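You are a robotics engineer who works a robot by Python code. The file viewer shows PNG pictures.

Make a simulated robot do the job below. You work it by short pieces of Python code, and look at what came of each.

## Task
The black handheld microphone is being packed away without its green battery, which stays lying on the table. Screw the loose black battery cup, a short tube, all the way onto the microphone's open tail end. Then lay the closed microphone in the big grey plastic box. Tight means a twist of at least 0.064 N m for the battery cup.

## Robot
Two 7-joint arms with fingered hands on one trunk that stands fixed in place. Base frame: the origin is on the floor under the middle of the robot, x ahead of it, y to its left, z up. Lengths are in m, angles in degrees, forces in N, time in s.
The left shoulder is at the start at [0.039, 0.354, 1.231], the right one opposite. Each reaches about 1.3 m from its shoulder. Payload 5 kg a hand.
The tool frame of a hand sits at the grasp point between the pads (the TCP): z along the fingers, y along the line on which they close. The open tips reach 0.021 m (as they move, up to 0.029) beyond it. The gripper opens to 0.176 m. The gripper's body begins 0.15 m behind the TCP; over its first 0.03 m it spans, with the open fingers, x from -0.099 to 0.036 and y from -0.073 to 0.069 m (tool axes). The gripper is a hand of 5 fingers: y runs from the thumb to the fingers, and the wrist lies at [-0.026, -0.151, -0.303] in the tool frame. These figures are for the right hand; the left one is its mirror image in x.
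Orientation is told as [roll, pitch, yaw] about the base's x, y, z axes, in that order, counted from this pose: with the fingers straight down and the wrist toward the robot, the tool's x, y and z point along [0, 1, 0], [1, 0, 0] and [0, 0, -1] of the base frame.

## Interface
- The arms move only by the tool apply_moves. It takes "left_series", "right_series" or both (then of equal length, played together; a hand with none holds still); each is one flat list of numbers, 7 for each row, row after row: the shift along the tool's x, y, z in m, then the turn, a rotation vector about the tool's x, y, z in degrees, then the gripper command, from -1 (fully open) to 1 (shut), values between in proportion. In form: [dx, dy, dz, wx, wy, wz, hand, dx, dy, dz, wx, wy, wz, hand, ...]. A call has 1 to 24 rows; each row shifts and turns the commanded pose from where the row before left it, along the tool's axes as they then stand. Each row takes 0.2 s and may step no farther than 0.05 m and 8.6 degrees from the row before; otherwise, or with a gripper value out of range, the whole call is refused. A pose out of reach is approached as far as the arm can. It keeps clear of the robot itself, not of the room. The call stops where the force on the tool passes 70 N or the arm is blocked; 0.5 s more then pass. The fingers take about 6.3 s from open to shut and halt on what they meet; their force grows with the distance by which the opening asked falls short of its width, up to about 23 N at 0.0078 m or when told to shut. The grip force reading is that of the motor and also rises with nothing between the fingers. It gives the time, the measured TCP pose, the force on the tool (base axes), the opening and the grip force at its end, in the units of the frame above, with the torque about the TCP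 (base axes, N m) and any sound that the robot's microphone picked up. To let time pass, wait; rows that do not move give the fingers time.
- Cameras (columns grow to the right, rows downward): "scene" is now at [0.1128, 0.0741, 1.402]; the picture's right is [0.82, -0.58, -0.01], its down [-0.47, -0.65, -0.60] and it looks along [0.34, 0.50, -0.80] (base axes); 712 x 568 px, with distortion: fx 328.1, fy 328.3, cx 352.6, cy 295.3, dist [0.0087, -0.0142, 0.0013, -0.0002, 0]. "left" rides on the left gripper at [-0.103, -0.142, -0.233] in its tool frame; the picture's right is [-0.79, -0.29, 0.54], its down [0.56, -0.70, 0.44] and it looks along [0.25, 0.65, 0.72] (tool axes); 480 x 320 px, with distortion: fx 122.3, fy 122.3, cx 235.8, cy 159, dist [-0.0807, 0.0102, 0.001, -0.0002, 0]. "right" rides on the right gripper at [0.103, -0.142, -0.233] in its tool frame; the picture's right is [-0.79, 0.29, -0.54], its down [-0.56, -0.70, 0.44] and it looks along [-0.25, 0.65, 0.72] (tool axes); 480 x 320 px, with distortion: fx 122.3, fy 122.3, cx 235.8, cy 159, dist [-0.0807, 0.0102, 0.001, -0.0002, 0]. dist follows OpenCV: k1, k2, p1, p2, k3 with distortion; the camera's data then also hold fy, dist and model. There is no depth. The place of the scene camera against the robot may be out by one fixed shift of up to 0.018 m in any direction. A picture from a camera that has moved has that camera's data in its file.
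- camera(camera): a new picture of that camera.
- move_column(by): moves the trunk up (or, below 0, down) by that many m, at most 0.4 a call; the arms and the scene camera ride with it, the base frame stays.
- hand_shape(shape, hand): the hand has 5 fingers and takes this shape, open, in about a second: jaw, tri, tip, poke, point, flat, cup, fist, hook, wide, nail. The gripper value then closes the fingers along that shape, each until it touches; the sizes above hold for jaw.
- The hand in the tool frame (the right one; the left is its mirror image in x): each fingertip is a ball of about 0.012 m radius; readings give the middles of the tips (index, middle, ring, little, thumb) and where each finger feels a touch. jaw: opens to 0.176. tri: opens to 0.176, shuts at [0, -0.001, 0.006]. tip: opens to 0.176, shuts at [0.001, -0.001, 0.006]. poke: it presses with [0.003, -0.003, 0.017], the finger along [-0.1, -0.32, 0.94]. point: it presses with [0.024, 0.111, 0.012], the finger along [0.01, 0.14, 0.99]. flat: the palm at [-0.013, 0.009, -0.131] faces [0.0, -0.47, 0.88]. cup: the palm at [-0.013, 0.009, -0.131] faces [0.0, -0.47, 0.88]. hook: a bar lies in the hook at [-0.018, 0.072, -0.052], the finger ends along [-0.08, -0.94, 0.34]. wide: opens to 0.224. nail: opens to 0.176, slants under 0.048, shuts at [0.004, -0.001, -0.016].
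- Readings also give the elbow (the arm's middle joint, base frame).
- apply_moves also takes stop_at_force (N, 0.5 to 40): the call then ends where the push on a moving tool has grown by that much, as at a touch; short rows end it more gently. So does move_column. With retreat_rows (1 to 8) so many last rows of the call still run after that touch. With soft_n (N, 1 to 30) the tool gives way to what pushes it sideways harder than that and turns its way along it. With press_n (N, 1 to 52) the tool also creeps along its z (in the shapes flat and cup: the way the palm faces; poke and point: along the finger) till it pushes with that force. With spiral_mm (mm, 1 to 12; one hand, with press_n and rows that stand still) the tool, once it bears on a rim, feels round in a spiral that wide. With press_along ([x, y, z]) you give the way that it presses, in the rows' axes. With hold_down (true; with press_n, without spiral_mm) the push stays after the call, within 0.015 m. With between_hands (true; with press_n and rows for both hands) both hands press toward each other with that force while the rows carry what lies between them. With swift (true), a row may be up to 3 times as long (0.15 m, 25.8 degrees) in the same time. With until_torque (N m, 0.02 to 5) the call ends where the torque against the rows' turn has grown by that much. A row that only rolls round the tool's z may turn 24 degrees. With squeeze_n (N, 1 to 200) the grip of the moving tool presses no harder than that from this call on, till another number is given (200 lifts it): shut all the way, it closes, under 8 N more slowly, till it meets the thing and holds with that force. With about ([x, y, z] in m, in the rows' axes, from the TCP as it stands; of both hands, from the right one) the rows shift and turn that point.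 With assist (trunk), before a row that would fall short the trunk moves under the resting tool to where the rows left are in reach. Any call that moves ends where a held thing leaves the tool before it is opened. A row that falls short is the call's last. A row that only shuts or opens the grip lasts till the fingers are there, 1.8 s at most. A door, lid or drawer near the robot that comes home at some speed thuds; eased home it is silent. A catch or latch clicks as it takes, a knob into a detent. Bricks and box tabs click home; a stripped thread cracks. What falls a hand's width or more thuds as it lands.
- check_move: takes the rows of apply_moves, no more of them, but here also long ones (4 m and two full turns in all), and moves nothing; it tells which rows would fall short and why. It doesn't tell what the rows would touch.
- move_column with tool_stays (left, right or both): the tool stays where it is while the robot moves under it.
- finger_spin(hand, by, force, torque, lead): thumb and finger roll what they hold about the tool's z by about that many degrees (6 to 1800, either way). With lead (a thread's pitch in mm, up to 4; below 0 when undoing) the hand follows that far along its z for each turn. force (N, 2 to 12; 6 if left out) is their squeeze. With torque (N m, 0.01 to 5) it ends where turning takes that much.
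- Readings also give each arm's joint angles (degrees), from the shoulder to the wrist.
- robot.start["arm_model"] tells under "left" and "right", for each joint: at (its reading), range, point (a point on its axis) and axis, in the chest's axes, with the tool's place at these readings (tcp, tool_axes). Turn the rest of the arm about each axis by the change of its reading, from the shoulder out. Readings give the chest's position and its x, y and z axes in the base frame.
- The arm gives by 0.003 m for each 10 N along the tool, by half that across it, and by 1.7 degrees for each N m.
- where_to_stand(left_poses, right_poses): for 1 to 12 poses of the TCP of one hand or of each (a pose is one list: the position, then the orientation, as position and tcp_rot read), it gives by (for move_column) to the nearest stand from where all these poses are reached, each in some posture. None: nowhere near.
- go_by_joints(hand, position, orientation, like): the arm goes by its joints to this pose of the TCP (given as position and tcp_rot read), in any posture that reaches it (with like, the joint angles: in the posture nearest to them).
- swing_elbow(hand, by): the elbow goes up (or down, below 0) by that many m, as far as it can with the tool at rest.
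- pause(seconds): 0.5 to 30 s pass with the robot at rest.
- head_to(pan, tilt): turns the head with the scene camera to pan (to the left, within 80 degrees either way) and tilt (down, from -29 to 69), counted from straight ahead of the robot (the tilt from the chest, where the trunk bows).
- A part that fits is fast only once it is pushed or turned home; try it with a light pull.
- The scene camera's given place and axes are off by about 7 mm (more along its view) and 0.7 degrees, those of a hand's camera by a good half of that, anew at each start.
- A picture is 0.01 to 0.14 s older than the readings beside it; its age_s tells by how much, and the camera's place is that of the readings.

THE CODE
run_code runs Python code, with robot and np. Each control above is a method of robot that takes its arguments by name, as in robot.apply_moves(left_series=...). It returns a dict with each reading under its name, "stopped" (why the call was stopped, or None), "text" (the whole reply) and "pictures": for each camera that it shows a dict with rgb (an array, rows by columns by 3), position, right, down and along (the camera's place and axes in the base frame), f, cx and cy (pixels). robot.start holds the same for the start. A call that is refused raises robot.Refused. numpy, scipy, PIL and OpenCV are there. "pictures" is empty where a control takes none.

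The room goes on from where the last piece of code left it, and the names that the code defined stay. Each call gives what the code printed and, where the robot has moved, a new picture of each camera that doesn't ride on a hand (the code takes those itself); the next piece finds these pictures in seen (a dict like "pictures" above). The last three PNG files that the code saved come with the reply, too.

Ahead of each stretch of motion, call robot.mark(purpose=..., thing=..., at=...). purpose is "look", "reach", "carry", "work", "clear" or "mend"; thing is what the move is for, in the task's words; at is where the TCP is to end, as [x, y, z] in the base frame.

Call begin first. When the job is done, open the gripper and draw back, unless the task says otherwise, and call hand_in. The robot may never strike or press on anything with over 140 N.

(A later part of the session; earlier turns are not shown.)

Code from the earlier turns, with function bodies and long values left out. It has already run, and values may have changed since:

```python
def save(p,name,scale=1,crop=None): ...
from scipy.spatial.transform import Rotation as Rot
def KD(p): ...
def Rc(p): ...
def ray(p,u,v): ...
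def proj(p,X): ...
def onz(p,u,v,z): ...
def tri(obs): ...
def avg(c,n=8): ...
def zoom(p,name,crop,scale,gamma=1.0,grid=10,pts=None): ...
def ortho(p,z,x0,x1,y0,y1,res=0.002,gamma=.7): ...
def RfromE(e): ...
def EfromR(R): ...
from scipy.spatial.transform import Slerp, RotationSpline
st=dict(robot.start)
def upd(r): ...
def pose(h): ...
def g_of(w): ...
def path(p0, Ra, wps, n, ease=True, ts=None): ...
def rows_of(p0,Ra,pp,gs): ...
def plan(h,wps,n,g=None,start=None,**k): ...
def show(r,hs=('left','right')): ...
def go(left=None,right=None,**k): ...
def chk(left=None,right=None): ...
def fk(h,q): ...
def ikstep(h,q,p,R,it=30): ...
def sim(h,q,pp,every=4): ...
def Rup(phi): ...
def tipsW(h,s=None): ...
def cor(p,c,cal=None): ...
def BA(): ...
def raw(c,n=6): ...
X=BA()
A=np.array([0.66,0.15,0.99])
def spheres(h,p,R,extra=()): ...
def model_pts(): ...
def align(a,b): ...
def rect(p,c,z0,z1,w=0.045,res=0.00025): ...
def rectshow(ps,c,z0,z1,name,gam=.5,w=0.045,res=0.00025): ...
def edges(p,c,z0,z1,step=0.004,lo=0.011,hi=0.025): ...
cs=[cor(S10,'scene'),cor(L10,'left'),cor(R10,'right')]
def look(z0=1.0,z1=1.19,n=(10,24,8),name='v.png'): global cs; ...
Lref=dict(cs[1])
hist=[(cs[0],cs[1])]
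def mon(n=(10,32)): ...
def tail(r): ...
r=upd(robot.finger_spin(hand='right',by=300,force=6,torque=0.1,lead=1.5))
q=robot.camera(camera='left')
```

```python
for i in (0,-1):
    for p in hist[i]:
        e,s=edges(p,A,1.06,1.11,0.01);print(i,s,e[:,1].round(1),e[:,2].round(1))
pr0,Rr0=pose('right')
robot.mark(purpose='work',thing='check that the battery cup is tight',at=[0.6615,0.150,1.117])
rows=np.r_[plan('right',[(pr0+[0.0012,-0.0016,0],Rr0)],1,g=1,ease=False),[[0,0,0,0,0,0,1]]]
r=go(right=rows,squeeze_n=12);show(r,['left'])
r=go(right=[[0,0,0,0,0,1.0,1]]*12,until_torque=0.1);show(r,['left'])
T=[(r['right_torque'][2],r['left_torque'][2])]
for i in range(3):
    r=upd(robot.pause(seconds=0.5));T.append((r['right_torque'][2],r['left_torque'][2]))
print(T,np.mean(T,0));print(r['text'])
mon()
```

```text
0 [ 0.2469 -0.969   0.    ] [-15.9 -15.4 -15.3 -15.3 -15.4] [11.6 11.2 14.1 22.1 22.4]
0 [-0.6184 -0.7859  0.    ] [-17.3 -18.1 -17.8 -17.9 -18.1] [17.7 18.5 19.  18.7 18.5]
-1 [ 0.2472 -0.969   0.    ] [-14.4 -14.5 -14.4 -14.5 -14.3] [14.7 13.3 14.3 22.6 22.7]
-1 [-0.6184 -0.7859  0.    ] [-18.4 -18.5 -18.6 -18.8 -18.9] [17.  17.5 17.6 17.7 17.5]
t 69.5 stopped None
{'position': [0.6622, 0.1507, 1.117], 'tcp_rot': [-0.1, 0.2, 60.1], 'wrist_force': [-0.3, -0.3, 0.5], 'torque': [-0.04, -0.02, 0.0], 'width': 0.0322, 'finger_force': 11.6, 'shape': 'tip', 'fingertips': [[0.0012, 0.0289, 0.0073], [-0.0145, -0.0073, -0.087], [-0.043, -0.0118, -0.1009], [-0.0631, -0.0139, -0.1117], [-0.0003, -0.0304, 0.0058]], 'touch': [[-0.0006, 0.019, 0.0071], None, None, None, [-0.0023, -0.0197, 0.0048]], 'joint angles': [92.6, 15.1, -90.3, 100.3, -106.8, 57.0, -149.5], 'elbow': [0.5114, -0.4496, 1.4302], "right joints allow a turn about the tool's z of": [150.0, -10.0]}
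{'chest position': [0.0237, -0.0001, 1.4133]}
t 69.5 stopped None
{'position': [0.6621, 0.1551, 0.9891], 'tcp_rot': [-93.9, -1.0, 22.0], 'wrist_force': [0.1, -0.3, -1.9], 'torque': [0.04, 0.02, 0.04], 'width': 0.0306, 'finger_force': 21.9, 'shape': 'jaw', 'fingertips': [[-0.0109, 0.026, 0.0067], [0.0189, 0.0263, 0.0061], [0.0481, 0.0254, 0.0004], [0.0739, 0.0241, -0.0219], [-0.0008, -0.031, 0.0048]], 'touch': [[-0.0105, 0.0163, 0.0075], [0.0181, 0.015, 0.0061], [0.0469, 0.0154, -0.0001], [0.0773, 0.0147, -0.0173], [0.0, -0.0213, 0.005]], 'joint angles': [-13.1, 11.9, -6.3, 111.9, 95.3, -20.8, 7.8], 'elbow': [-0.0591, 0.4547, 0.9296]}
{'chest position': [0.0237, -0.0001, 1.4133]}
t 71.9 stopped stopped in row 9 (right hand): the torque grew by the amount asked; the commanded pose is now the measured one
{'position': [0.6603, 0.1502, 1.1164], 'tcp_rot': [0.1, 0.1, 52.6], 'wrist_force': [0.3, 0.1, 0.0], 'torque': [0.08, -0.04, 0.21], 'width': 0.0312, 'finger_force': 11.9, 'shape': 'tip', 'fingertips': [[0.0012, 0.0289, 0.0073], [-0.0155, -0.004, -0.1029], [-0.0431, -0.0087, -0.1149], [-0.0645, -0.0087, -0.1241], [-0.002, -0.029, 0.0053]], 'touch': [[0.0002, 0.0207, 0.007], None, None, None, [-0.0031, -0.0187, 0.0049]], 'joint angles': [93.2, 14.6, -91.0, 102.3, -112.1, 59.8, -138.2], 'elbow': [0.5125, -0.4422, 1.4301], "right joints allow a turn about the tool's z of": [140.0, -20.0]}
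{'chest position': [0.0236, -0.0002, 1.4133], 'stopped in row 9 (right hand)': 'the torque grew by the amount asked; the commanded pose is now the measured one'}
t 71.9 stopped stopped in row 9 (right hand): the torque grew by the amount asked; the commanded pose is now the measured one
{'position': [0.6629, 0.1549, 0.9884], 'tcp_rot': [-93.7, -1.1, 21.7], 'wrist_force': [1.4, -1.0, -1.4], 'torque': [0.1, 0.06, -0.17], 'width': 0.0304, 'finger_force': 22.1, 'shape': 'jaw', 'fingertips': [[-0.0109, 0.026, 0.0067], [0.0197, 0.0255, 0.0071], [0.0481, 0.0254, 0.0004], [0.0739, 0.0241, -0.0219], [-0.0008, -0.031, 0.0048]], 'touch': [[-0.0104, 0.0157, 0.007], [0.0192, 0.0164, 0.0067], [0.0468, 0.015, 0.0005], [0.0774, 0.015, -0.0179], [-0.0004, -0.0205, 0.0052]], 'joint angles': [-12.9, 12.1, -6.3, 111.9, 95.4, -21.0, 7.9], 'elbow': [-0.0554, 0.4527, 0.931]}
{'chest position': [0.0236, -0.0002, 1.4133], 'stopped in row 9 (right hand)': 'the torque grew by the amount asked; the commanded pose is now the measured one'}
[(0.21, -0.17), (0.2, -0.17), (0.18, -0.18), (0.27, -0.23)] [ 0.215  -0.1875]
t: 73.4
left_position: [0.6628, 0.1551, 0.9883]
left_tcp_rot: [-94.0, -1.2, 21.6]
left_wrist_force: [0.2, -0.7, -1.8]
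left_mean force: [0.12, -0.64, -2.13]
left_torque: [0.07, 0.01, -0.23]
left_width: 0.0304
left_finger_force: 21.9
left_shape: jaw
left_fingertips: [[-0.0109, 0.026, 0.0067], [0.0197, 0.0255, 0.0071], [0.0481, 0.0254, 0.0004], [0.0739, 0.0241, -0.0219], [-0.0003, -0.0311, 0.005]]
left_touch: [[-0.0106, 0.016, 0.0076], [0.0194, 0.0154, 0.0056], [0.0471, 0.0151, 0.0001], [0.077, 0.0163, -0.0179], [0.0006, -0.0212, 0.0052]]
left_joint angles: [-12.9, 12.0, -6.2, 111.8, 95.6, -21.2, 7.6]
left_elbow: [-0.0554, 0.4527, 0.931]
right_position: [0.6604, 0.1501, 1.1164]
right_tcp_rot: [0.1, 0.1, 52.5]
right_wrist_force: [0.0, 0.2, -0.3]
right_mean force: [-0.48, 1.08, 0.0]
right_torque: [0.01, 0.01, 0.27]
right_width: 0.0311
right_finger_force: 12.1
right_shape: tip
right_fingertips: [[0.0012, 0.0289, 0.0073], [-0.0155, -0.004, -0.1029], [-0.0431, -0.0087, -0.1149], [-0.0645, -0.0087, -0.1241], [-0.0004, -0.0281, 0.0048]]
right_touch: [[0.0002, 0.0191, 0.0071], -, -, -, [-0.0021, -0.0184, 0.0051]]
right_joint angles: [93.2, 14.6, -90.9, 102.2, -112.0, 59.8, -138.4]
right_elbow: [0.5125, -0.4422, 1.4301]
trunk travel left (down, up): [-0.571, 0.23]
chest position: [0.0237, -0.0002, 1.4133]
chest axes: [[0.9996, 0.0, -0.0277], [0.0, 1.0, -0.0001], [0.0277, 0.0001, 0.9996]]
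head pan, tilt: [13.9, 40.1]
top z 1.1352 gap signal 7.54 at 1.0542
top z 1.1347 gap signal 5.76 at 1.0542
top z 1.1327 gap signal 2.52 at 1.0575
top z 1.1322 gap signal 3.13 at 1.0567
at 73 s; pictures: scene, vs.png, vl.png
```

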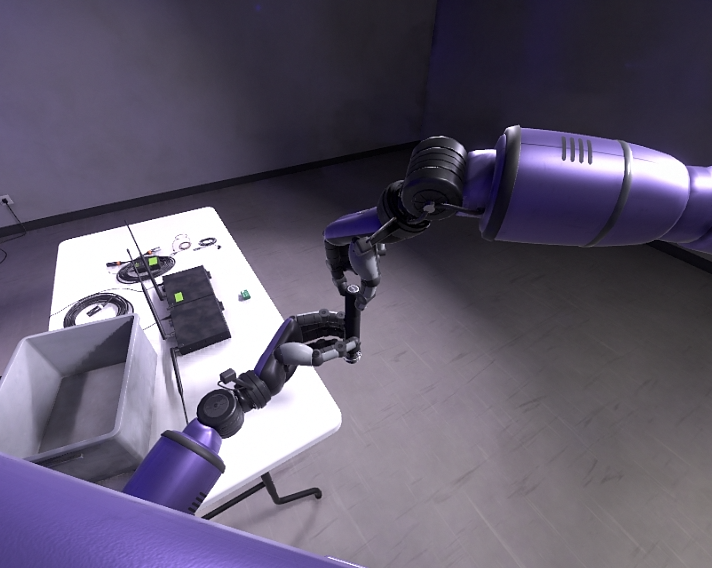

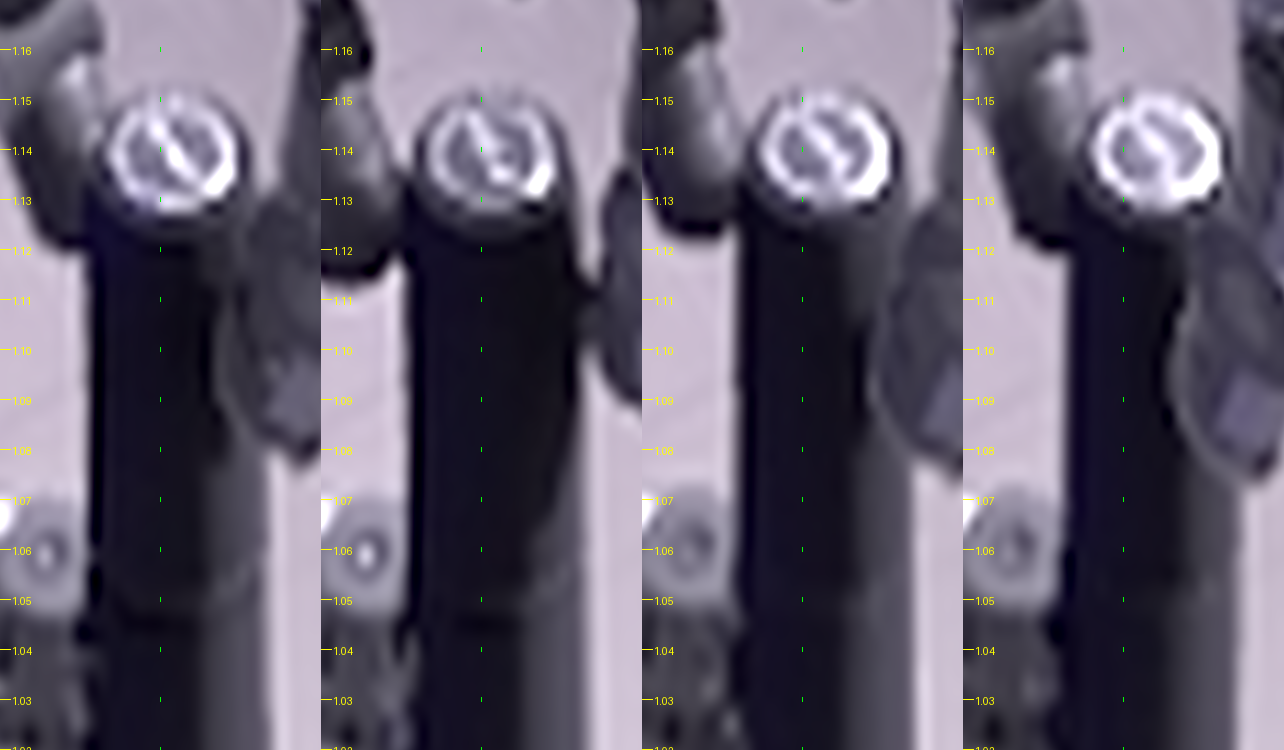

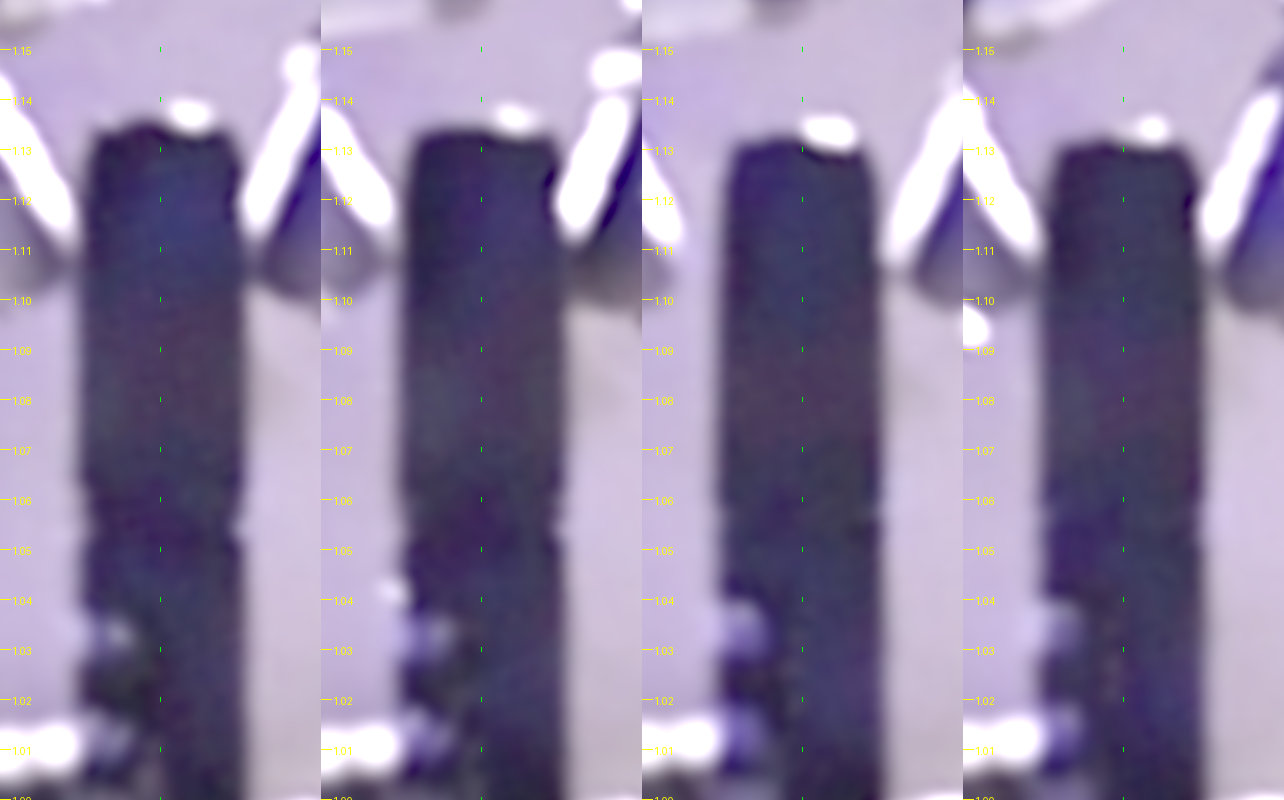

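```python
robot.mark(purpose='clear',thing='battery cup',at=[0.64,0.0,1.2])
r=go(right=[[0,0,0,0,0,0,g_of(0.07)]]);show(r,['left'])
pl,Rl=pose('left');pr0,Rr0=pose('right')
Rb=RfromE([0,0,-56.5]);cb=np.array([0.413,0.815,0])
pb=cb+Rb@[0.012,0.008,0]
sl=Slerp([0,1],Rot.from_matrix([Rl,Rb]))
wl=[([0.62,0.32,1.02],sl(0.55).as_matrix()),([0.52,0.58,1.03],sl(0.95).as_matrix()),(pb+[0,0,0.99],Rb)]
ppl=path(pl,Rl,wl,24)
q=sim('left',st['left_joint angles'],ppl,2)
q=sim('left',q,path(pb+[0,0,0.99],Rb,[(pb+[0,0,0.77],Rb)],8),2)
rl=plan('left',wl,24);chk(left=rl)
chk(left=np.r_[plan('left',wl,20,ease=False),[[0,0,0.055,0,0,0,1]]*4])
s=cor(raw('scene',6),'scene')
rim=[[0.329,0.584,.915],[0.66,0.80,.915],[0.497,1.05,.915],[0.166,0.825,.915],[.413,.815,.745]]
zoom(s,'s.png',(0,200,400,520),3,0.8,20,pts=proj(s,rim))
```

```text
t 75.6 stopped None
{'position': [0.6605, 0.15, 1.1165], 'tcp_rot': [0.1, 0.2, 52.2], 'wrist_force': [0.2, 0.6, -0.2], 'mean force': [-0.02, 0.22, -0.09], 'torque': [0.0, 0.0, 0.02], 'width': 0.0646, 'finger_force': 0.2, 'shape': 'tip', 'fingertips': [[0.0002, 0.0483, 0.0074], [-0.0144, -0.0071, -0.0832], [-0.0437, -0.0128, -0.0968], [-0.0639, -0.0141, -0.1075], [0.0005, -0.0493, 0.0056]], 'joint angles': [93.2, 14.5, -91.0, 102.3, -112.2, 60.0, -137.9], 'elbow': [0.5142, -0.4438, 1.4337], "right joints allow a turn about the tool's z of": [140.0, -20.0]}
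{'chest position': [0.0237, -0.0002, 1.4133]}
t 75.6 stopped None
{'position': [0.6624, 0.1554, 0.9895], 'tcp_rot': [-94.0, -1.1, 22.0], 'wrist_force': [-0.3, 0.0, -2.5], 'mean force': [0.2, -0.37, -2.58], 'torque': [0.02, 0.01, -0.01], 'width': 0.03, 'finger_force': 21.8, 'shape': 'jaw', 'fingertips': [[-0.0109, 0.026, 0.0067], [0.0197, 0.0255, 0.0071], [0.0481, 0.0254, 0.0004], [0.0739, 0.0241, -0.0219], [-0.0003, -0.0311, 0.005]], 'touch': [[-0.0106, 0.0158, 0.0073], [0.0195, 0.0161, 0.0067], [0.0475, 0.015, 0.0], [0.0765, 0.0159, -0.0163], [-0.0003, -0.0206, 0.0057]], 'joint angles': [-13.1, 11.7, -6.2, 111.9, 95.6, -21.0, 7.4], 'elbow': [-0.0556, 0.4533, 0.9296]}
{'chest position': [0.0237, -0.0002, 1.4133]}
1 [0.662 0.161 0.993] [-11.  15.  -7. 111.  93. -23.   9.] 0.0 elbow [-0.032  0.481  0.932]
3 [0.658 0.185 1.001] [ -7.  24.  -6. 112.  91. -29.  10.] 0.0 elbow [-0.001  0.551  0.953]
5 [0.648 0.221 1.008] [ -4.  32.  -5. 112.  92. -37.   7.] 0.0 elbow [0.03  0.617 0.987]
7 [0.635 0.267 1.015] [ -0.  40.  -4. 113.  94. -45.   1.] 0.0 elbow [0.055 0.674 1.029]
9 [0.621 0.318 1.02 ] [  3.  47.  -3. 113.  95. -53.  -5.] 0.0 elbow [0.074 0.72  1.074]
11 [0.598 0.384 1.024] [  3.  54.  -0. 113.  98. -60. -13.] 0.0 elbow [0.075 0.76  1.124]
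13 [0.564 0.469 1.028] [ -2.  62.   7. 113. 100. -66. -24.] 0.0 elbow [0.053 0.795 1.178]
15 [0.529 0.557 1.03 ] [-11.  66.  18. 113. 100. -72. -36.] 0.0 elbow [0.021 0.816 1.22 ]
17 [0.498 0.637 1.027] [-19.  64.  30. 110. 100. -80. -45.] 0.0 elbow [-0.013  0.811  1.213]
19 [0.466 0.716 1.014] [-24.  61.  38. 105. 100. -86. -55.] 0.0 elbow [-0.039  0.802  1.2  ]
21 [0.438 0.789 0.997] [-26.  60.  43.  98.  99. -90. -64.] 0.0 elbow [-0.054  0.798  1.196]
23 [0.427 0.815 0.99 ] [-27.  60.  44.  95.  99. -91. -68.] 0.0001 elbow [-0.057  0.797  1.196]
1 [0.427 0.815 0.959] [-27.  58.  42.  94.  98. -89. -70.] 0.0 elbow [-0.06   0.792  1.187]
3 [0.427 0.815 0.88 ] [-25.  56.  35.  91.  96. -85. -75.] 0.0 elbow [-0.061  0.78   1.165]
5 [0.427 0.815 0.801] [-22.  54.  28.  85.  93. -80. -81.] 0.0 elbow [-0.054  0.766  1.14 ]
7 [0.427 0.815 0.77 ] [-21.  53.  26.  83.  93. -79. -83.] 0.0001 elbow [-0.049  0.76   1.13 ]
every row is in reach
left fingertips at the last pose, as now bent (base frame): [[0.436, 0.787, 0.984], [0.461, 0.804, 0.984], [0.484, 0.82, 0.991], [0.506, 0.836, 1.013], [0.414, 0.841, 0.986]]
ROWS TOO LONG (np.float64(0.05049617053849436), np.float64(7.776296732506586))
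every row is in reach
left fingertips at the last pose, as now bent (base frame): [[0.435, 0.788, 0.765], [0.461, 0.805, 0.765], [0.484, 0.821, 0.772], [0.505, 0.836, 0.794], [0.413, 0.841, 0.767]]
at 76 s; pictures: scene, s.png
```

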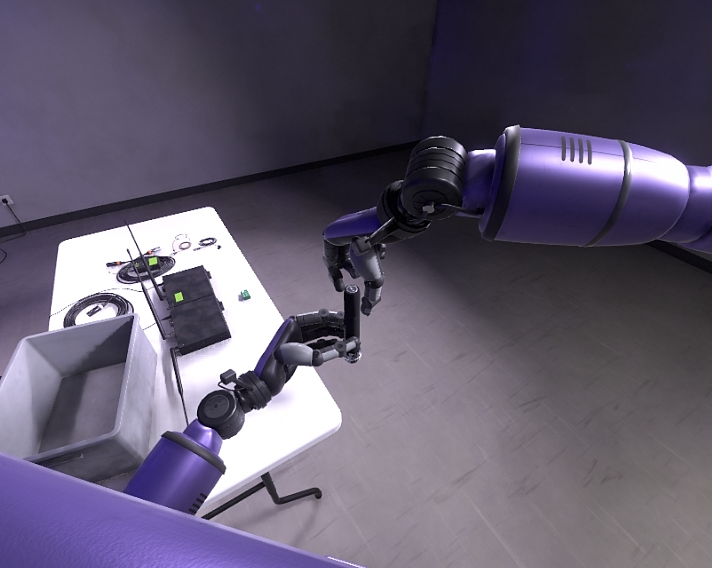

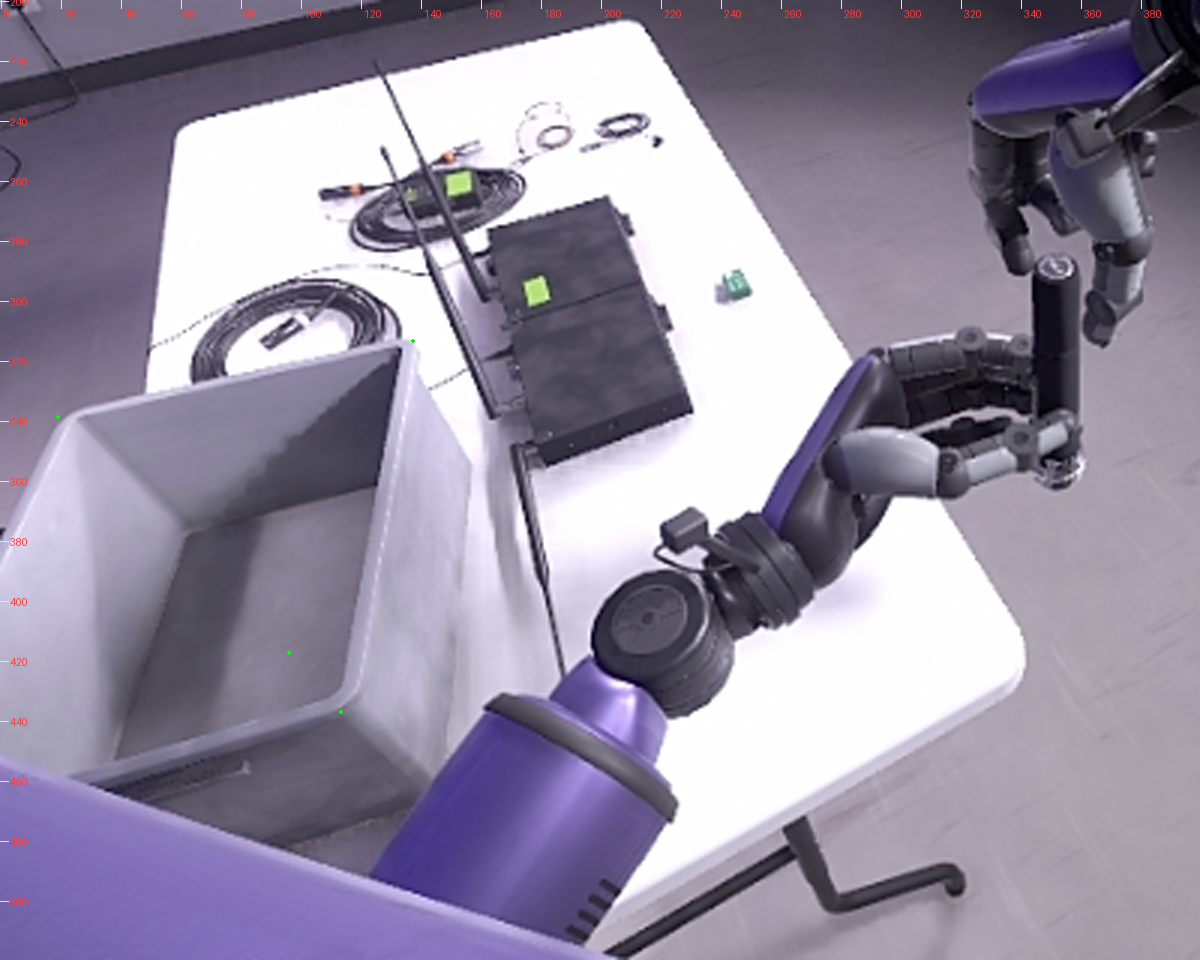

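```python
wl=[([0.625,0.31,1.04],sl(0.55).as_matrix()),([0.52,0.58,1.04],sl(0.95).as_matrix()),(pb+[0,0,0.98],Rb)]
ppl=path(pl,Rl,wl,24)
rimp=np.concatenate([np.linspace(rim[i],rim[(i+1)%4],30) for i in range(4)])
q=st['left_joint angles'];mins=[]
for p_,Q in ppl:
    q,e,el=ikstep('left',q,p_,Q);w=p_+Q@[0.026,-.151,-.303]
    a,ra=spheres('left',p_,Q,[[x,0,0.008,.025] for x in np.arange(-.13,.1,.02)])
    mins.append((np.linalg.norm(np.linspace(el,w,20)[:,None]-rimp[None],axis=2).min()-0.07,(np.linalg.norm(a[:,None]-rimp[None],axis=2)-ra[:,None]).min()))
mins=np.array(mins);print(mins.min(0))
assert mins.min()>0.04
r=go(right=plan('right',[(pr0+[0,0,0.055],Rr0),([0.64,-0.06,1.2],RfromE([0,0,35]))],11,g=g_of(0.1)))
robot.mark(purpose='carry',thing='closed microphone into the grey box',at=[float(pb[0]),float(pb[1]),0.772])
r=go(left=plan('left',wl,24,g=1))
L11=raw('left',8);p=cor(L11,'left')
zoom(p,'l.png',(100,40,420,320),4,0.6,20,pts=proj(p,rim))
```

```text
[0.0526 0.0692]
t 78.3 stopped None
{'position': [0.6413, -0.0616, 1.1993], 'tcp_rot': [0.1, -0.4, 35.0], 'wrist_force': [-0.6, -0.7, -0.9], 'torque': [0.03, 0.02, -0.04], 'width': 0.0935, 'finger_force': 0.1, 'shape': 'tip', 'fingertips': [[-0.0006, 0.062, 0.0071], [-0.0147, -0.0062, -0.0833], [-0.0437, -0.0128, -0.0968], [-0.0639, -0.0141, -0.1075], [-0.0002, -0.0645, 0.0061]], 'joint angles': [99.8, 37.2, -87.7, 122.3, -110.4, 69.4, -124.7], 'elbow': [0.4406, -0.6276, 1.4804], "right joints allow a turn about the tool's z of": [340.0, -30.0]}
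{'chest position': [0.0238, -0.0004, 1.4134]}
t 84.5 stopped None
{'position': [0.4297, 0.8147, 0.9811], 'tcp_rot': [0.0, 0.1, -56.6], 'wrist_force': [-0.2, -0.7, -3.1], 'torque': [0.03, 0.07, -0.03], 'width': 0.0303, 'finger_force': 22.3, 'shape': 'jaw', 'fingertips': [[-0.01, 0.0259, 0.0072], [0.0192, 0.026, 0.0061], [0.0481, 0.0254, 0.0004], [0.0739, 0.0241, -0.0219], [-0.0003, -0.0311, 0.005]], 'touch': [[-0.01, 0.0156, 0.0071], [0.019, 0.016, 0.0054], [0.0467, 0.0152, -0.0004], [0.0765, 0.0155, -0.017], [0.0008, -0.0209, 0.0046]], 'joint angles': [-26.3, 57.3, 45.9, 96.4, 97.4, -92.9, -68.4], 'elbow': [-0.0672, 0.7918, 1.1806], "left joints allow a turn about the tool's z of": [130.0, -140.0]}
{'chest position': [0.0236, -0.0001, 1.4129]}
at 89 s; pictures: scene, l.png
```

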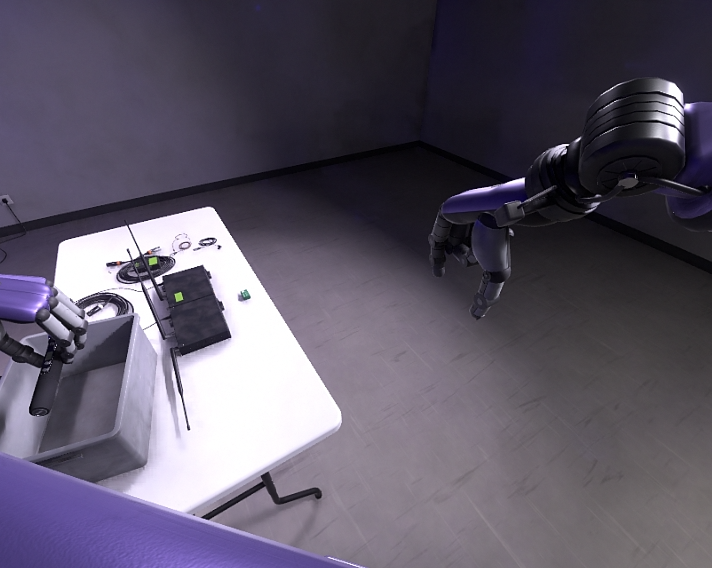

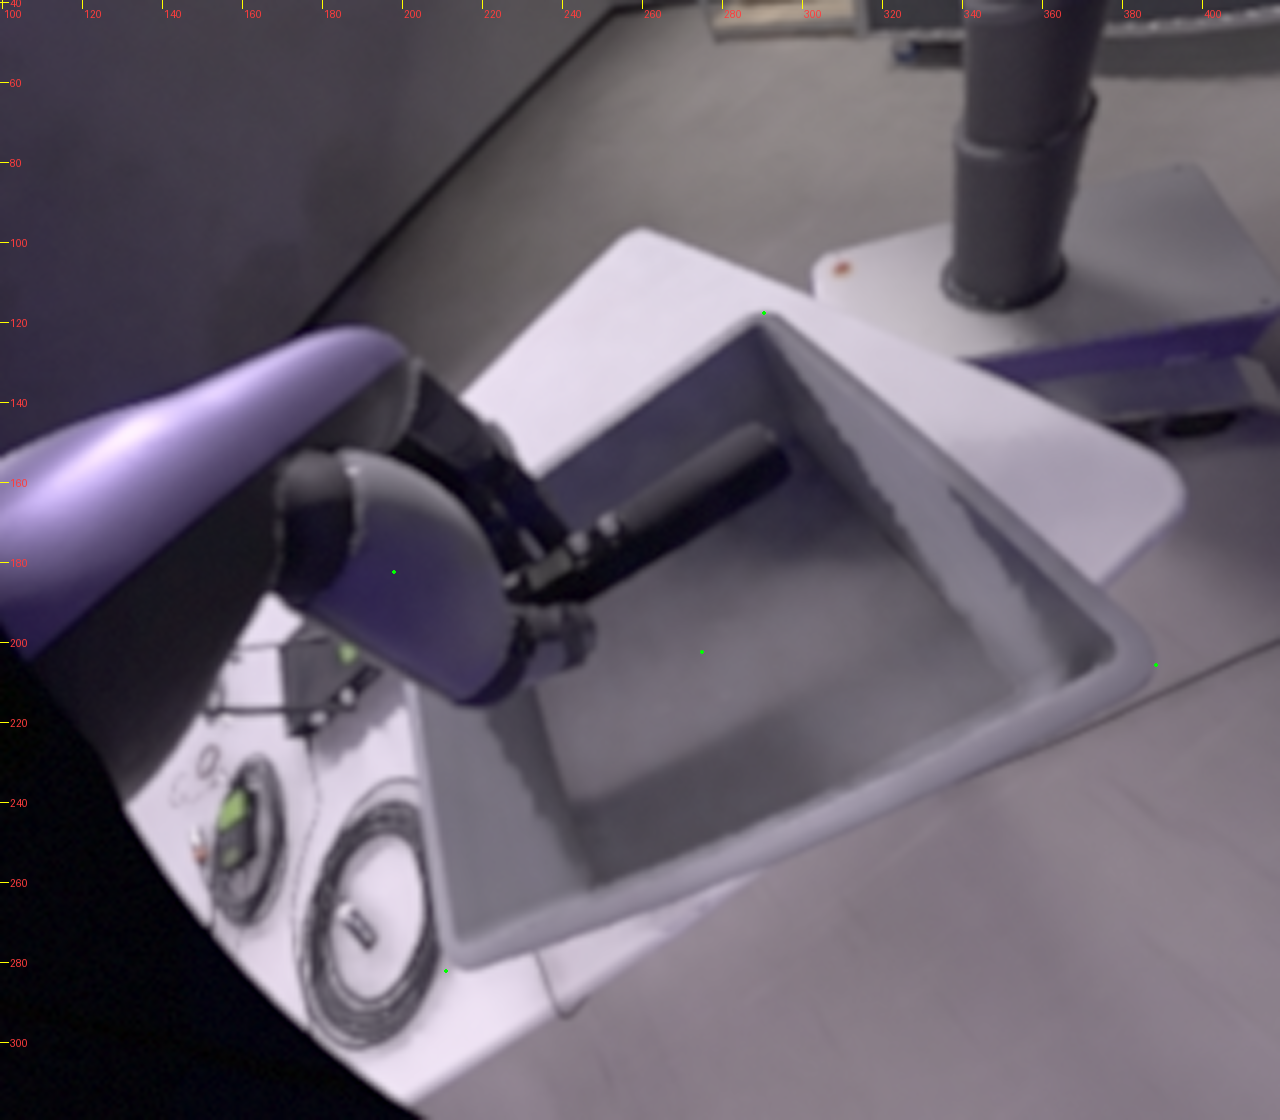

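```python
Rb2=Rb@Rot.from_euler('y',-2,degrees=True).as_matrix()
r=go(left=plan('left',[(pb+[0,0,0.80],Rb2)],10,g=1))
if r['stopped'] is None and r['left_wrist_force'][2]<0:
    r=go(left=plan('left',[(pb+[0,0,0.762],Rb2)],16,g=1,ease=False),stop_at_force=3)
p=cor(raw('left',8),'left')
zoom(p,'l.png',(100,40,420,320),4,0.6,20,pts=proj(p,rim))
s=cor(raw('scene',6),'scene')
zoom(s,'s.png',(0,280,240,520),4,0.7,20,pts=proj(s,rim))
```

```text
t 93.6 stopped None
{'position': [0.4282, 0.8159, 0.7998], 'tcp_rot': [-2.1, 0.0, -56.9], 'wrist_force': [0.1, 0.1, -1.5], 'torque': [-0.01, 0.05, 0.01], 'width': 0.0302, 'finger_force': 22.0, 'shape': 'jaw', 'fingertips': [[-0.01, 0.0259, 0.0072], [0.0192, 0.026, 0.0061], [0.0483, 0.0245, 0.0014], [0.0734, 0.0232, -0.0218], [-0.0003, -0.0311, 0.005]], 'touch': [[-0.0106, 0.0161, 0.0065], [0.0195, 0.0156, 0.0072], [0.0483, 0.0156, -0.0001], None, [-0.001, -0.021, 0.0044]], 'joint angles': [-21.6, 53.1, 29.5, 84.6, 93.4, -83.2, -80.7], 'elbow': [-0.0576, 0.7637, 1.1377], "left joints allow a turn about the tool's z of": [120.0, -320.0]}
{'chest position': [0.0236, 0.0, 1.4132]}
t 97.2 stopped stopped in row 14 (left hand): the force on the tool changed by as much as was asked; the commanded pose now lies on the row's line, as far along as the tool got
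{'position': [0.4272, 0.815, 0.7719], 'tcp_rot': [-1.7, -0.1, -56.3], 'wrist_force': [0.0, -1.0, -2.8], 'torque': [-0.01, 0.02, -0.03], 'width': 0.0302, 'finger_force': 22.1, 'shape': 'jaw', 'fingertips': [[-0.0102, 0.0247, 0.0069], [0.0188, 0.0245, 0.0068], [0.0481, 0.0243, 0.0004], [0.0734, 0.0232, -0.0218], [-0.0002, -0.0319, 0.0063]], 'touch': [[-0.0095, 0.0161, 0.0064], [0.0201, 0.0151, 0.0072], [0.0475, 0.0141, 0.0002], None, [-0.0005, -0.0209, 0.0043]], 'joint angles': [-20.9, 51.7, 27.8, 82.9, 92.4, -81.6, -82.5], 'elbow': [-0.0553, 0.7549, 1.1285], "left joints allow a turn about the tool's z of": [120.0, -320.0]}
{'chest position': [0.0235, -0.0001, 1.4131], 'stopped in row 14 (left hand)': "the force on the tool changed by as much as was asked; the commanded pose now lies on the row's line, as far along as the tool got"}
at 105 s; pictures: scene, l.png, s.png
```

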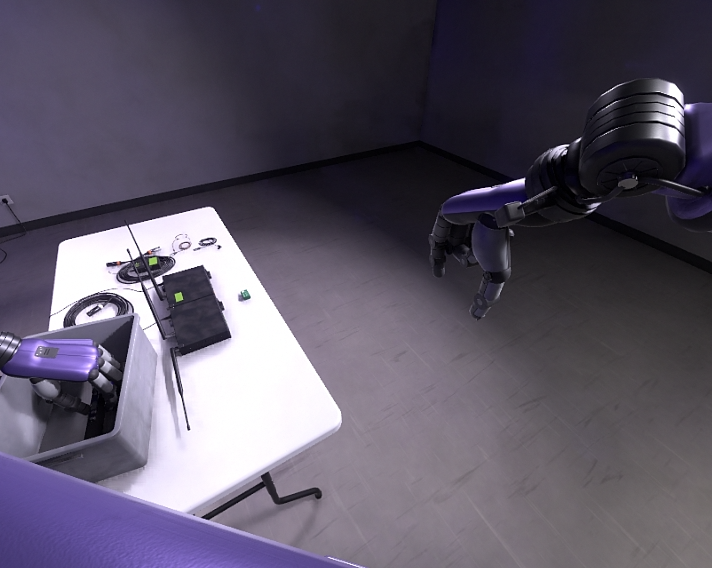

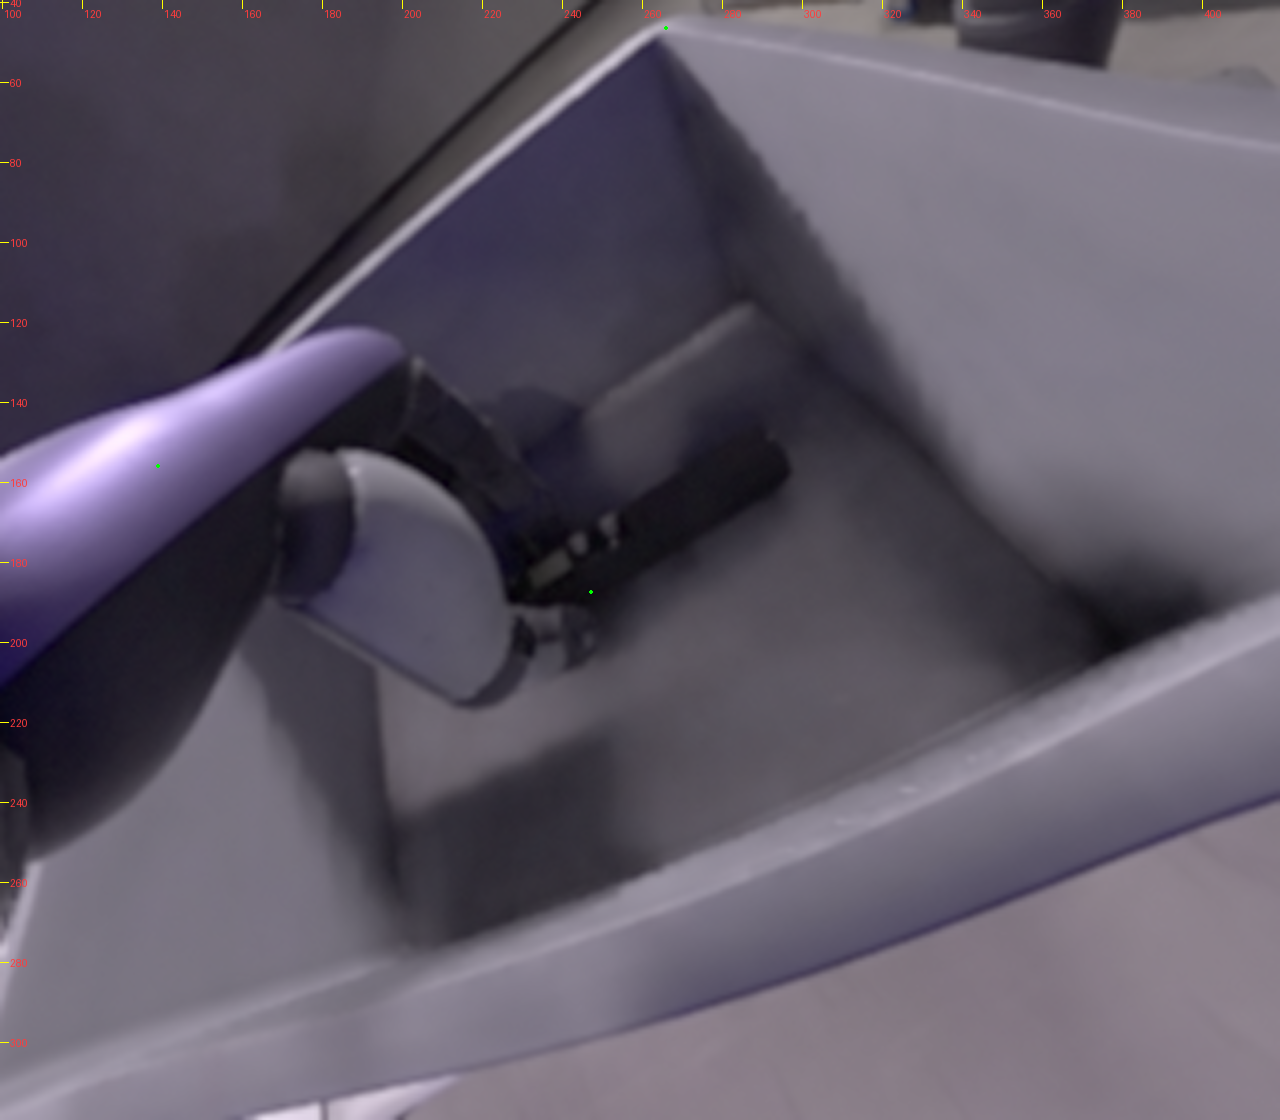

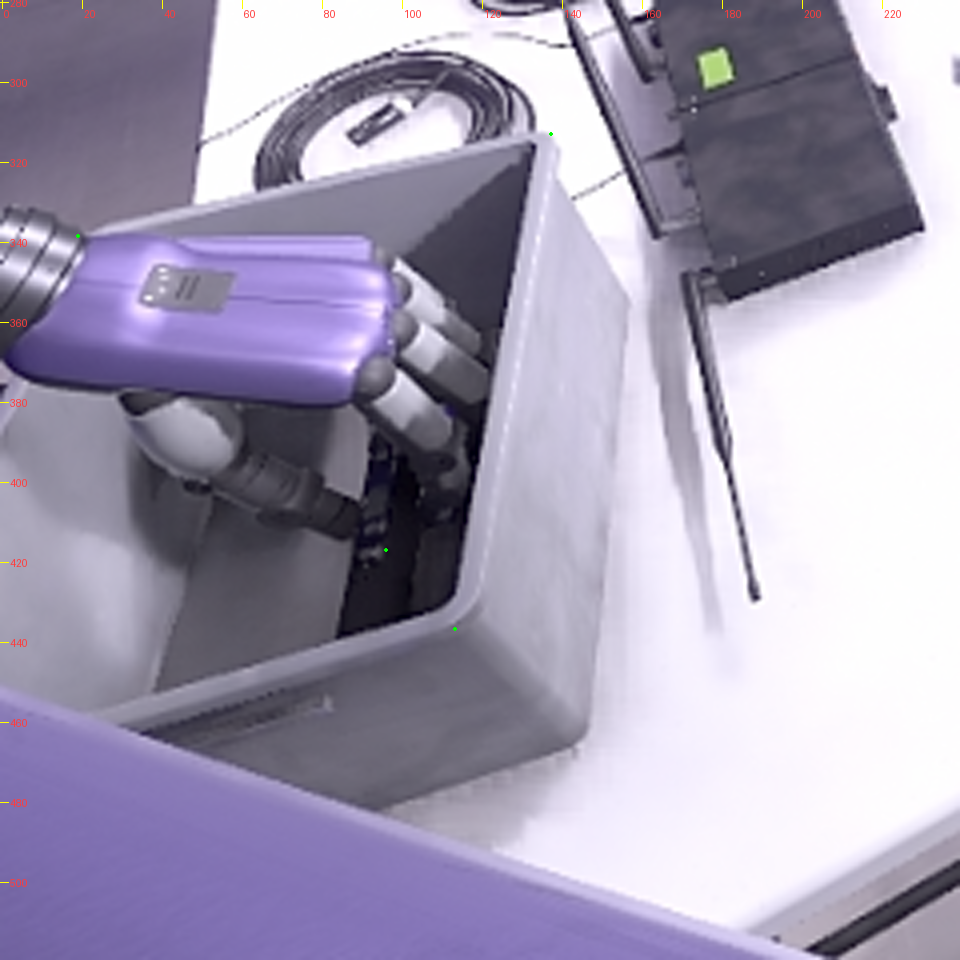

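```python
robot.mark(purpose='clear',thing='microphone',at=[float(pb[0]),float(pb[1]),1.04])
r=go(left=[[0,0,0.001,0,0,0,1],[0,0,0,0,0,0,g_of(0.075)]])
p=cor(raw('left',3),'left');zoom(p,'l0.png',(160,100,360,260),5,0.6,20)
pl,Rl=pose('left')
if r['stopped'] is None and r['left_width']>0.055:
    r=go(left=plan('left',[(pl+[0,0,0.22],Rl),(pl+[0,0,0.28],Rb)],12,g=g_of(0.09)))
p=cor(raw('left',6),'left');Lf=p
zoom(p,'l.png',(160,100,400,300),5,0.6,20,pts=proj(p,rim))
s=cor(raw('scene',6),'scene')
zoom(s,'s.png',(0,200,360,520),3,0.7,20,pts=proj(s,np.r_[rim,[X['batt']]]))
```

```text
t 107.1 stopped None
{'position': [0.4273, 0.8159, 0.7713], 'tcp_rot': [-1.7, -0.1, -56.3], 'wrist_force': [0.0, -0.2, 0.2], 'torque': [0.02, -0.04, 0.0], 'width': 0.074, 'finger_force': 0.0, 'shape': 'jaw', 'fingertips': [[-0.0099, 0.0496, 0.007], [0.019, 0.0501, 0.0072], [0.0486, 0.0514, -0.0003], [0.0742, 0.0534, -0.021], [0.0005, -0.0525, 0.0051]], 'joint angles': [-20.8, 51.7, 27.7, 83.0, 92.3, -81.4, -82.5], 'elbow': [-0.051, 0.7552, 1.1253], "left joints allow a turn about the tool's z of": [120.0, -320.0]}
{'chest position': [0.0235, -0.0001, 1.4131]}
t 112.1 stopped None
{'position': [0.428, 0.8136, 1.0505], 'tcp_rot': [-0.3, 0.2, -56.4], 'wrist_force': [0.1, 0.1, -0.8], 'torque': [0.03, 0.07, -0.08], 'width': 0.0875, 'finger_force': 0.0, 'shape': 'jaw', 'fingertips': [[-0.0103, 0.0572, 0.0069], [0.0188, 0.0578, 0.0073], [0.0485, 0.0584, -0.0003], [0.0729, 0.0617, -0.0216], [0.0001, -0.0593, 0.0048]], 'joint angles': [-25.6, 59.7, 50.7, 98.2, 99.8, -97.6, -63.6], 'elbow': [-0.0589, 0.8018, 1.2012], "left joints allow a turn about the tool's z of": [120.0, -200.0]}
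{'chest position': [0.0235, -0.0002, 1.4134]}
at 119 s; pictures: scene, l0.png, l.png, s.png
```

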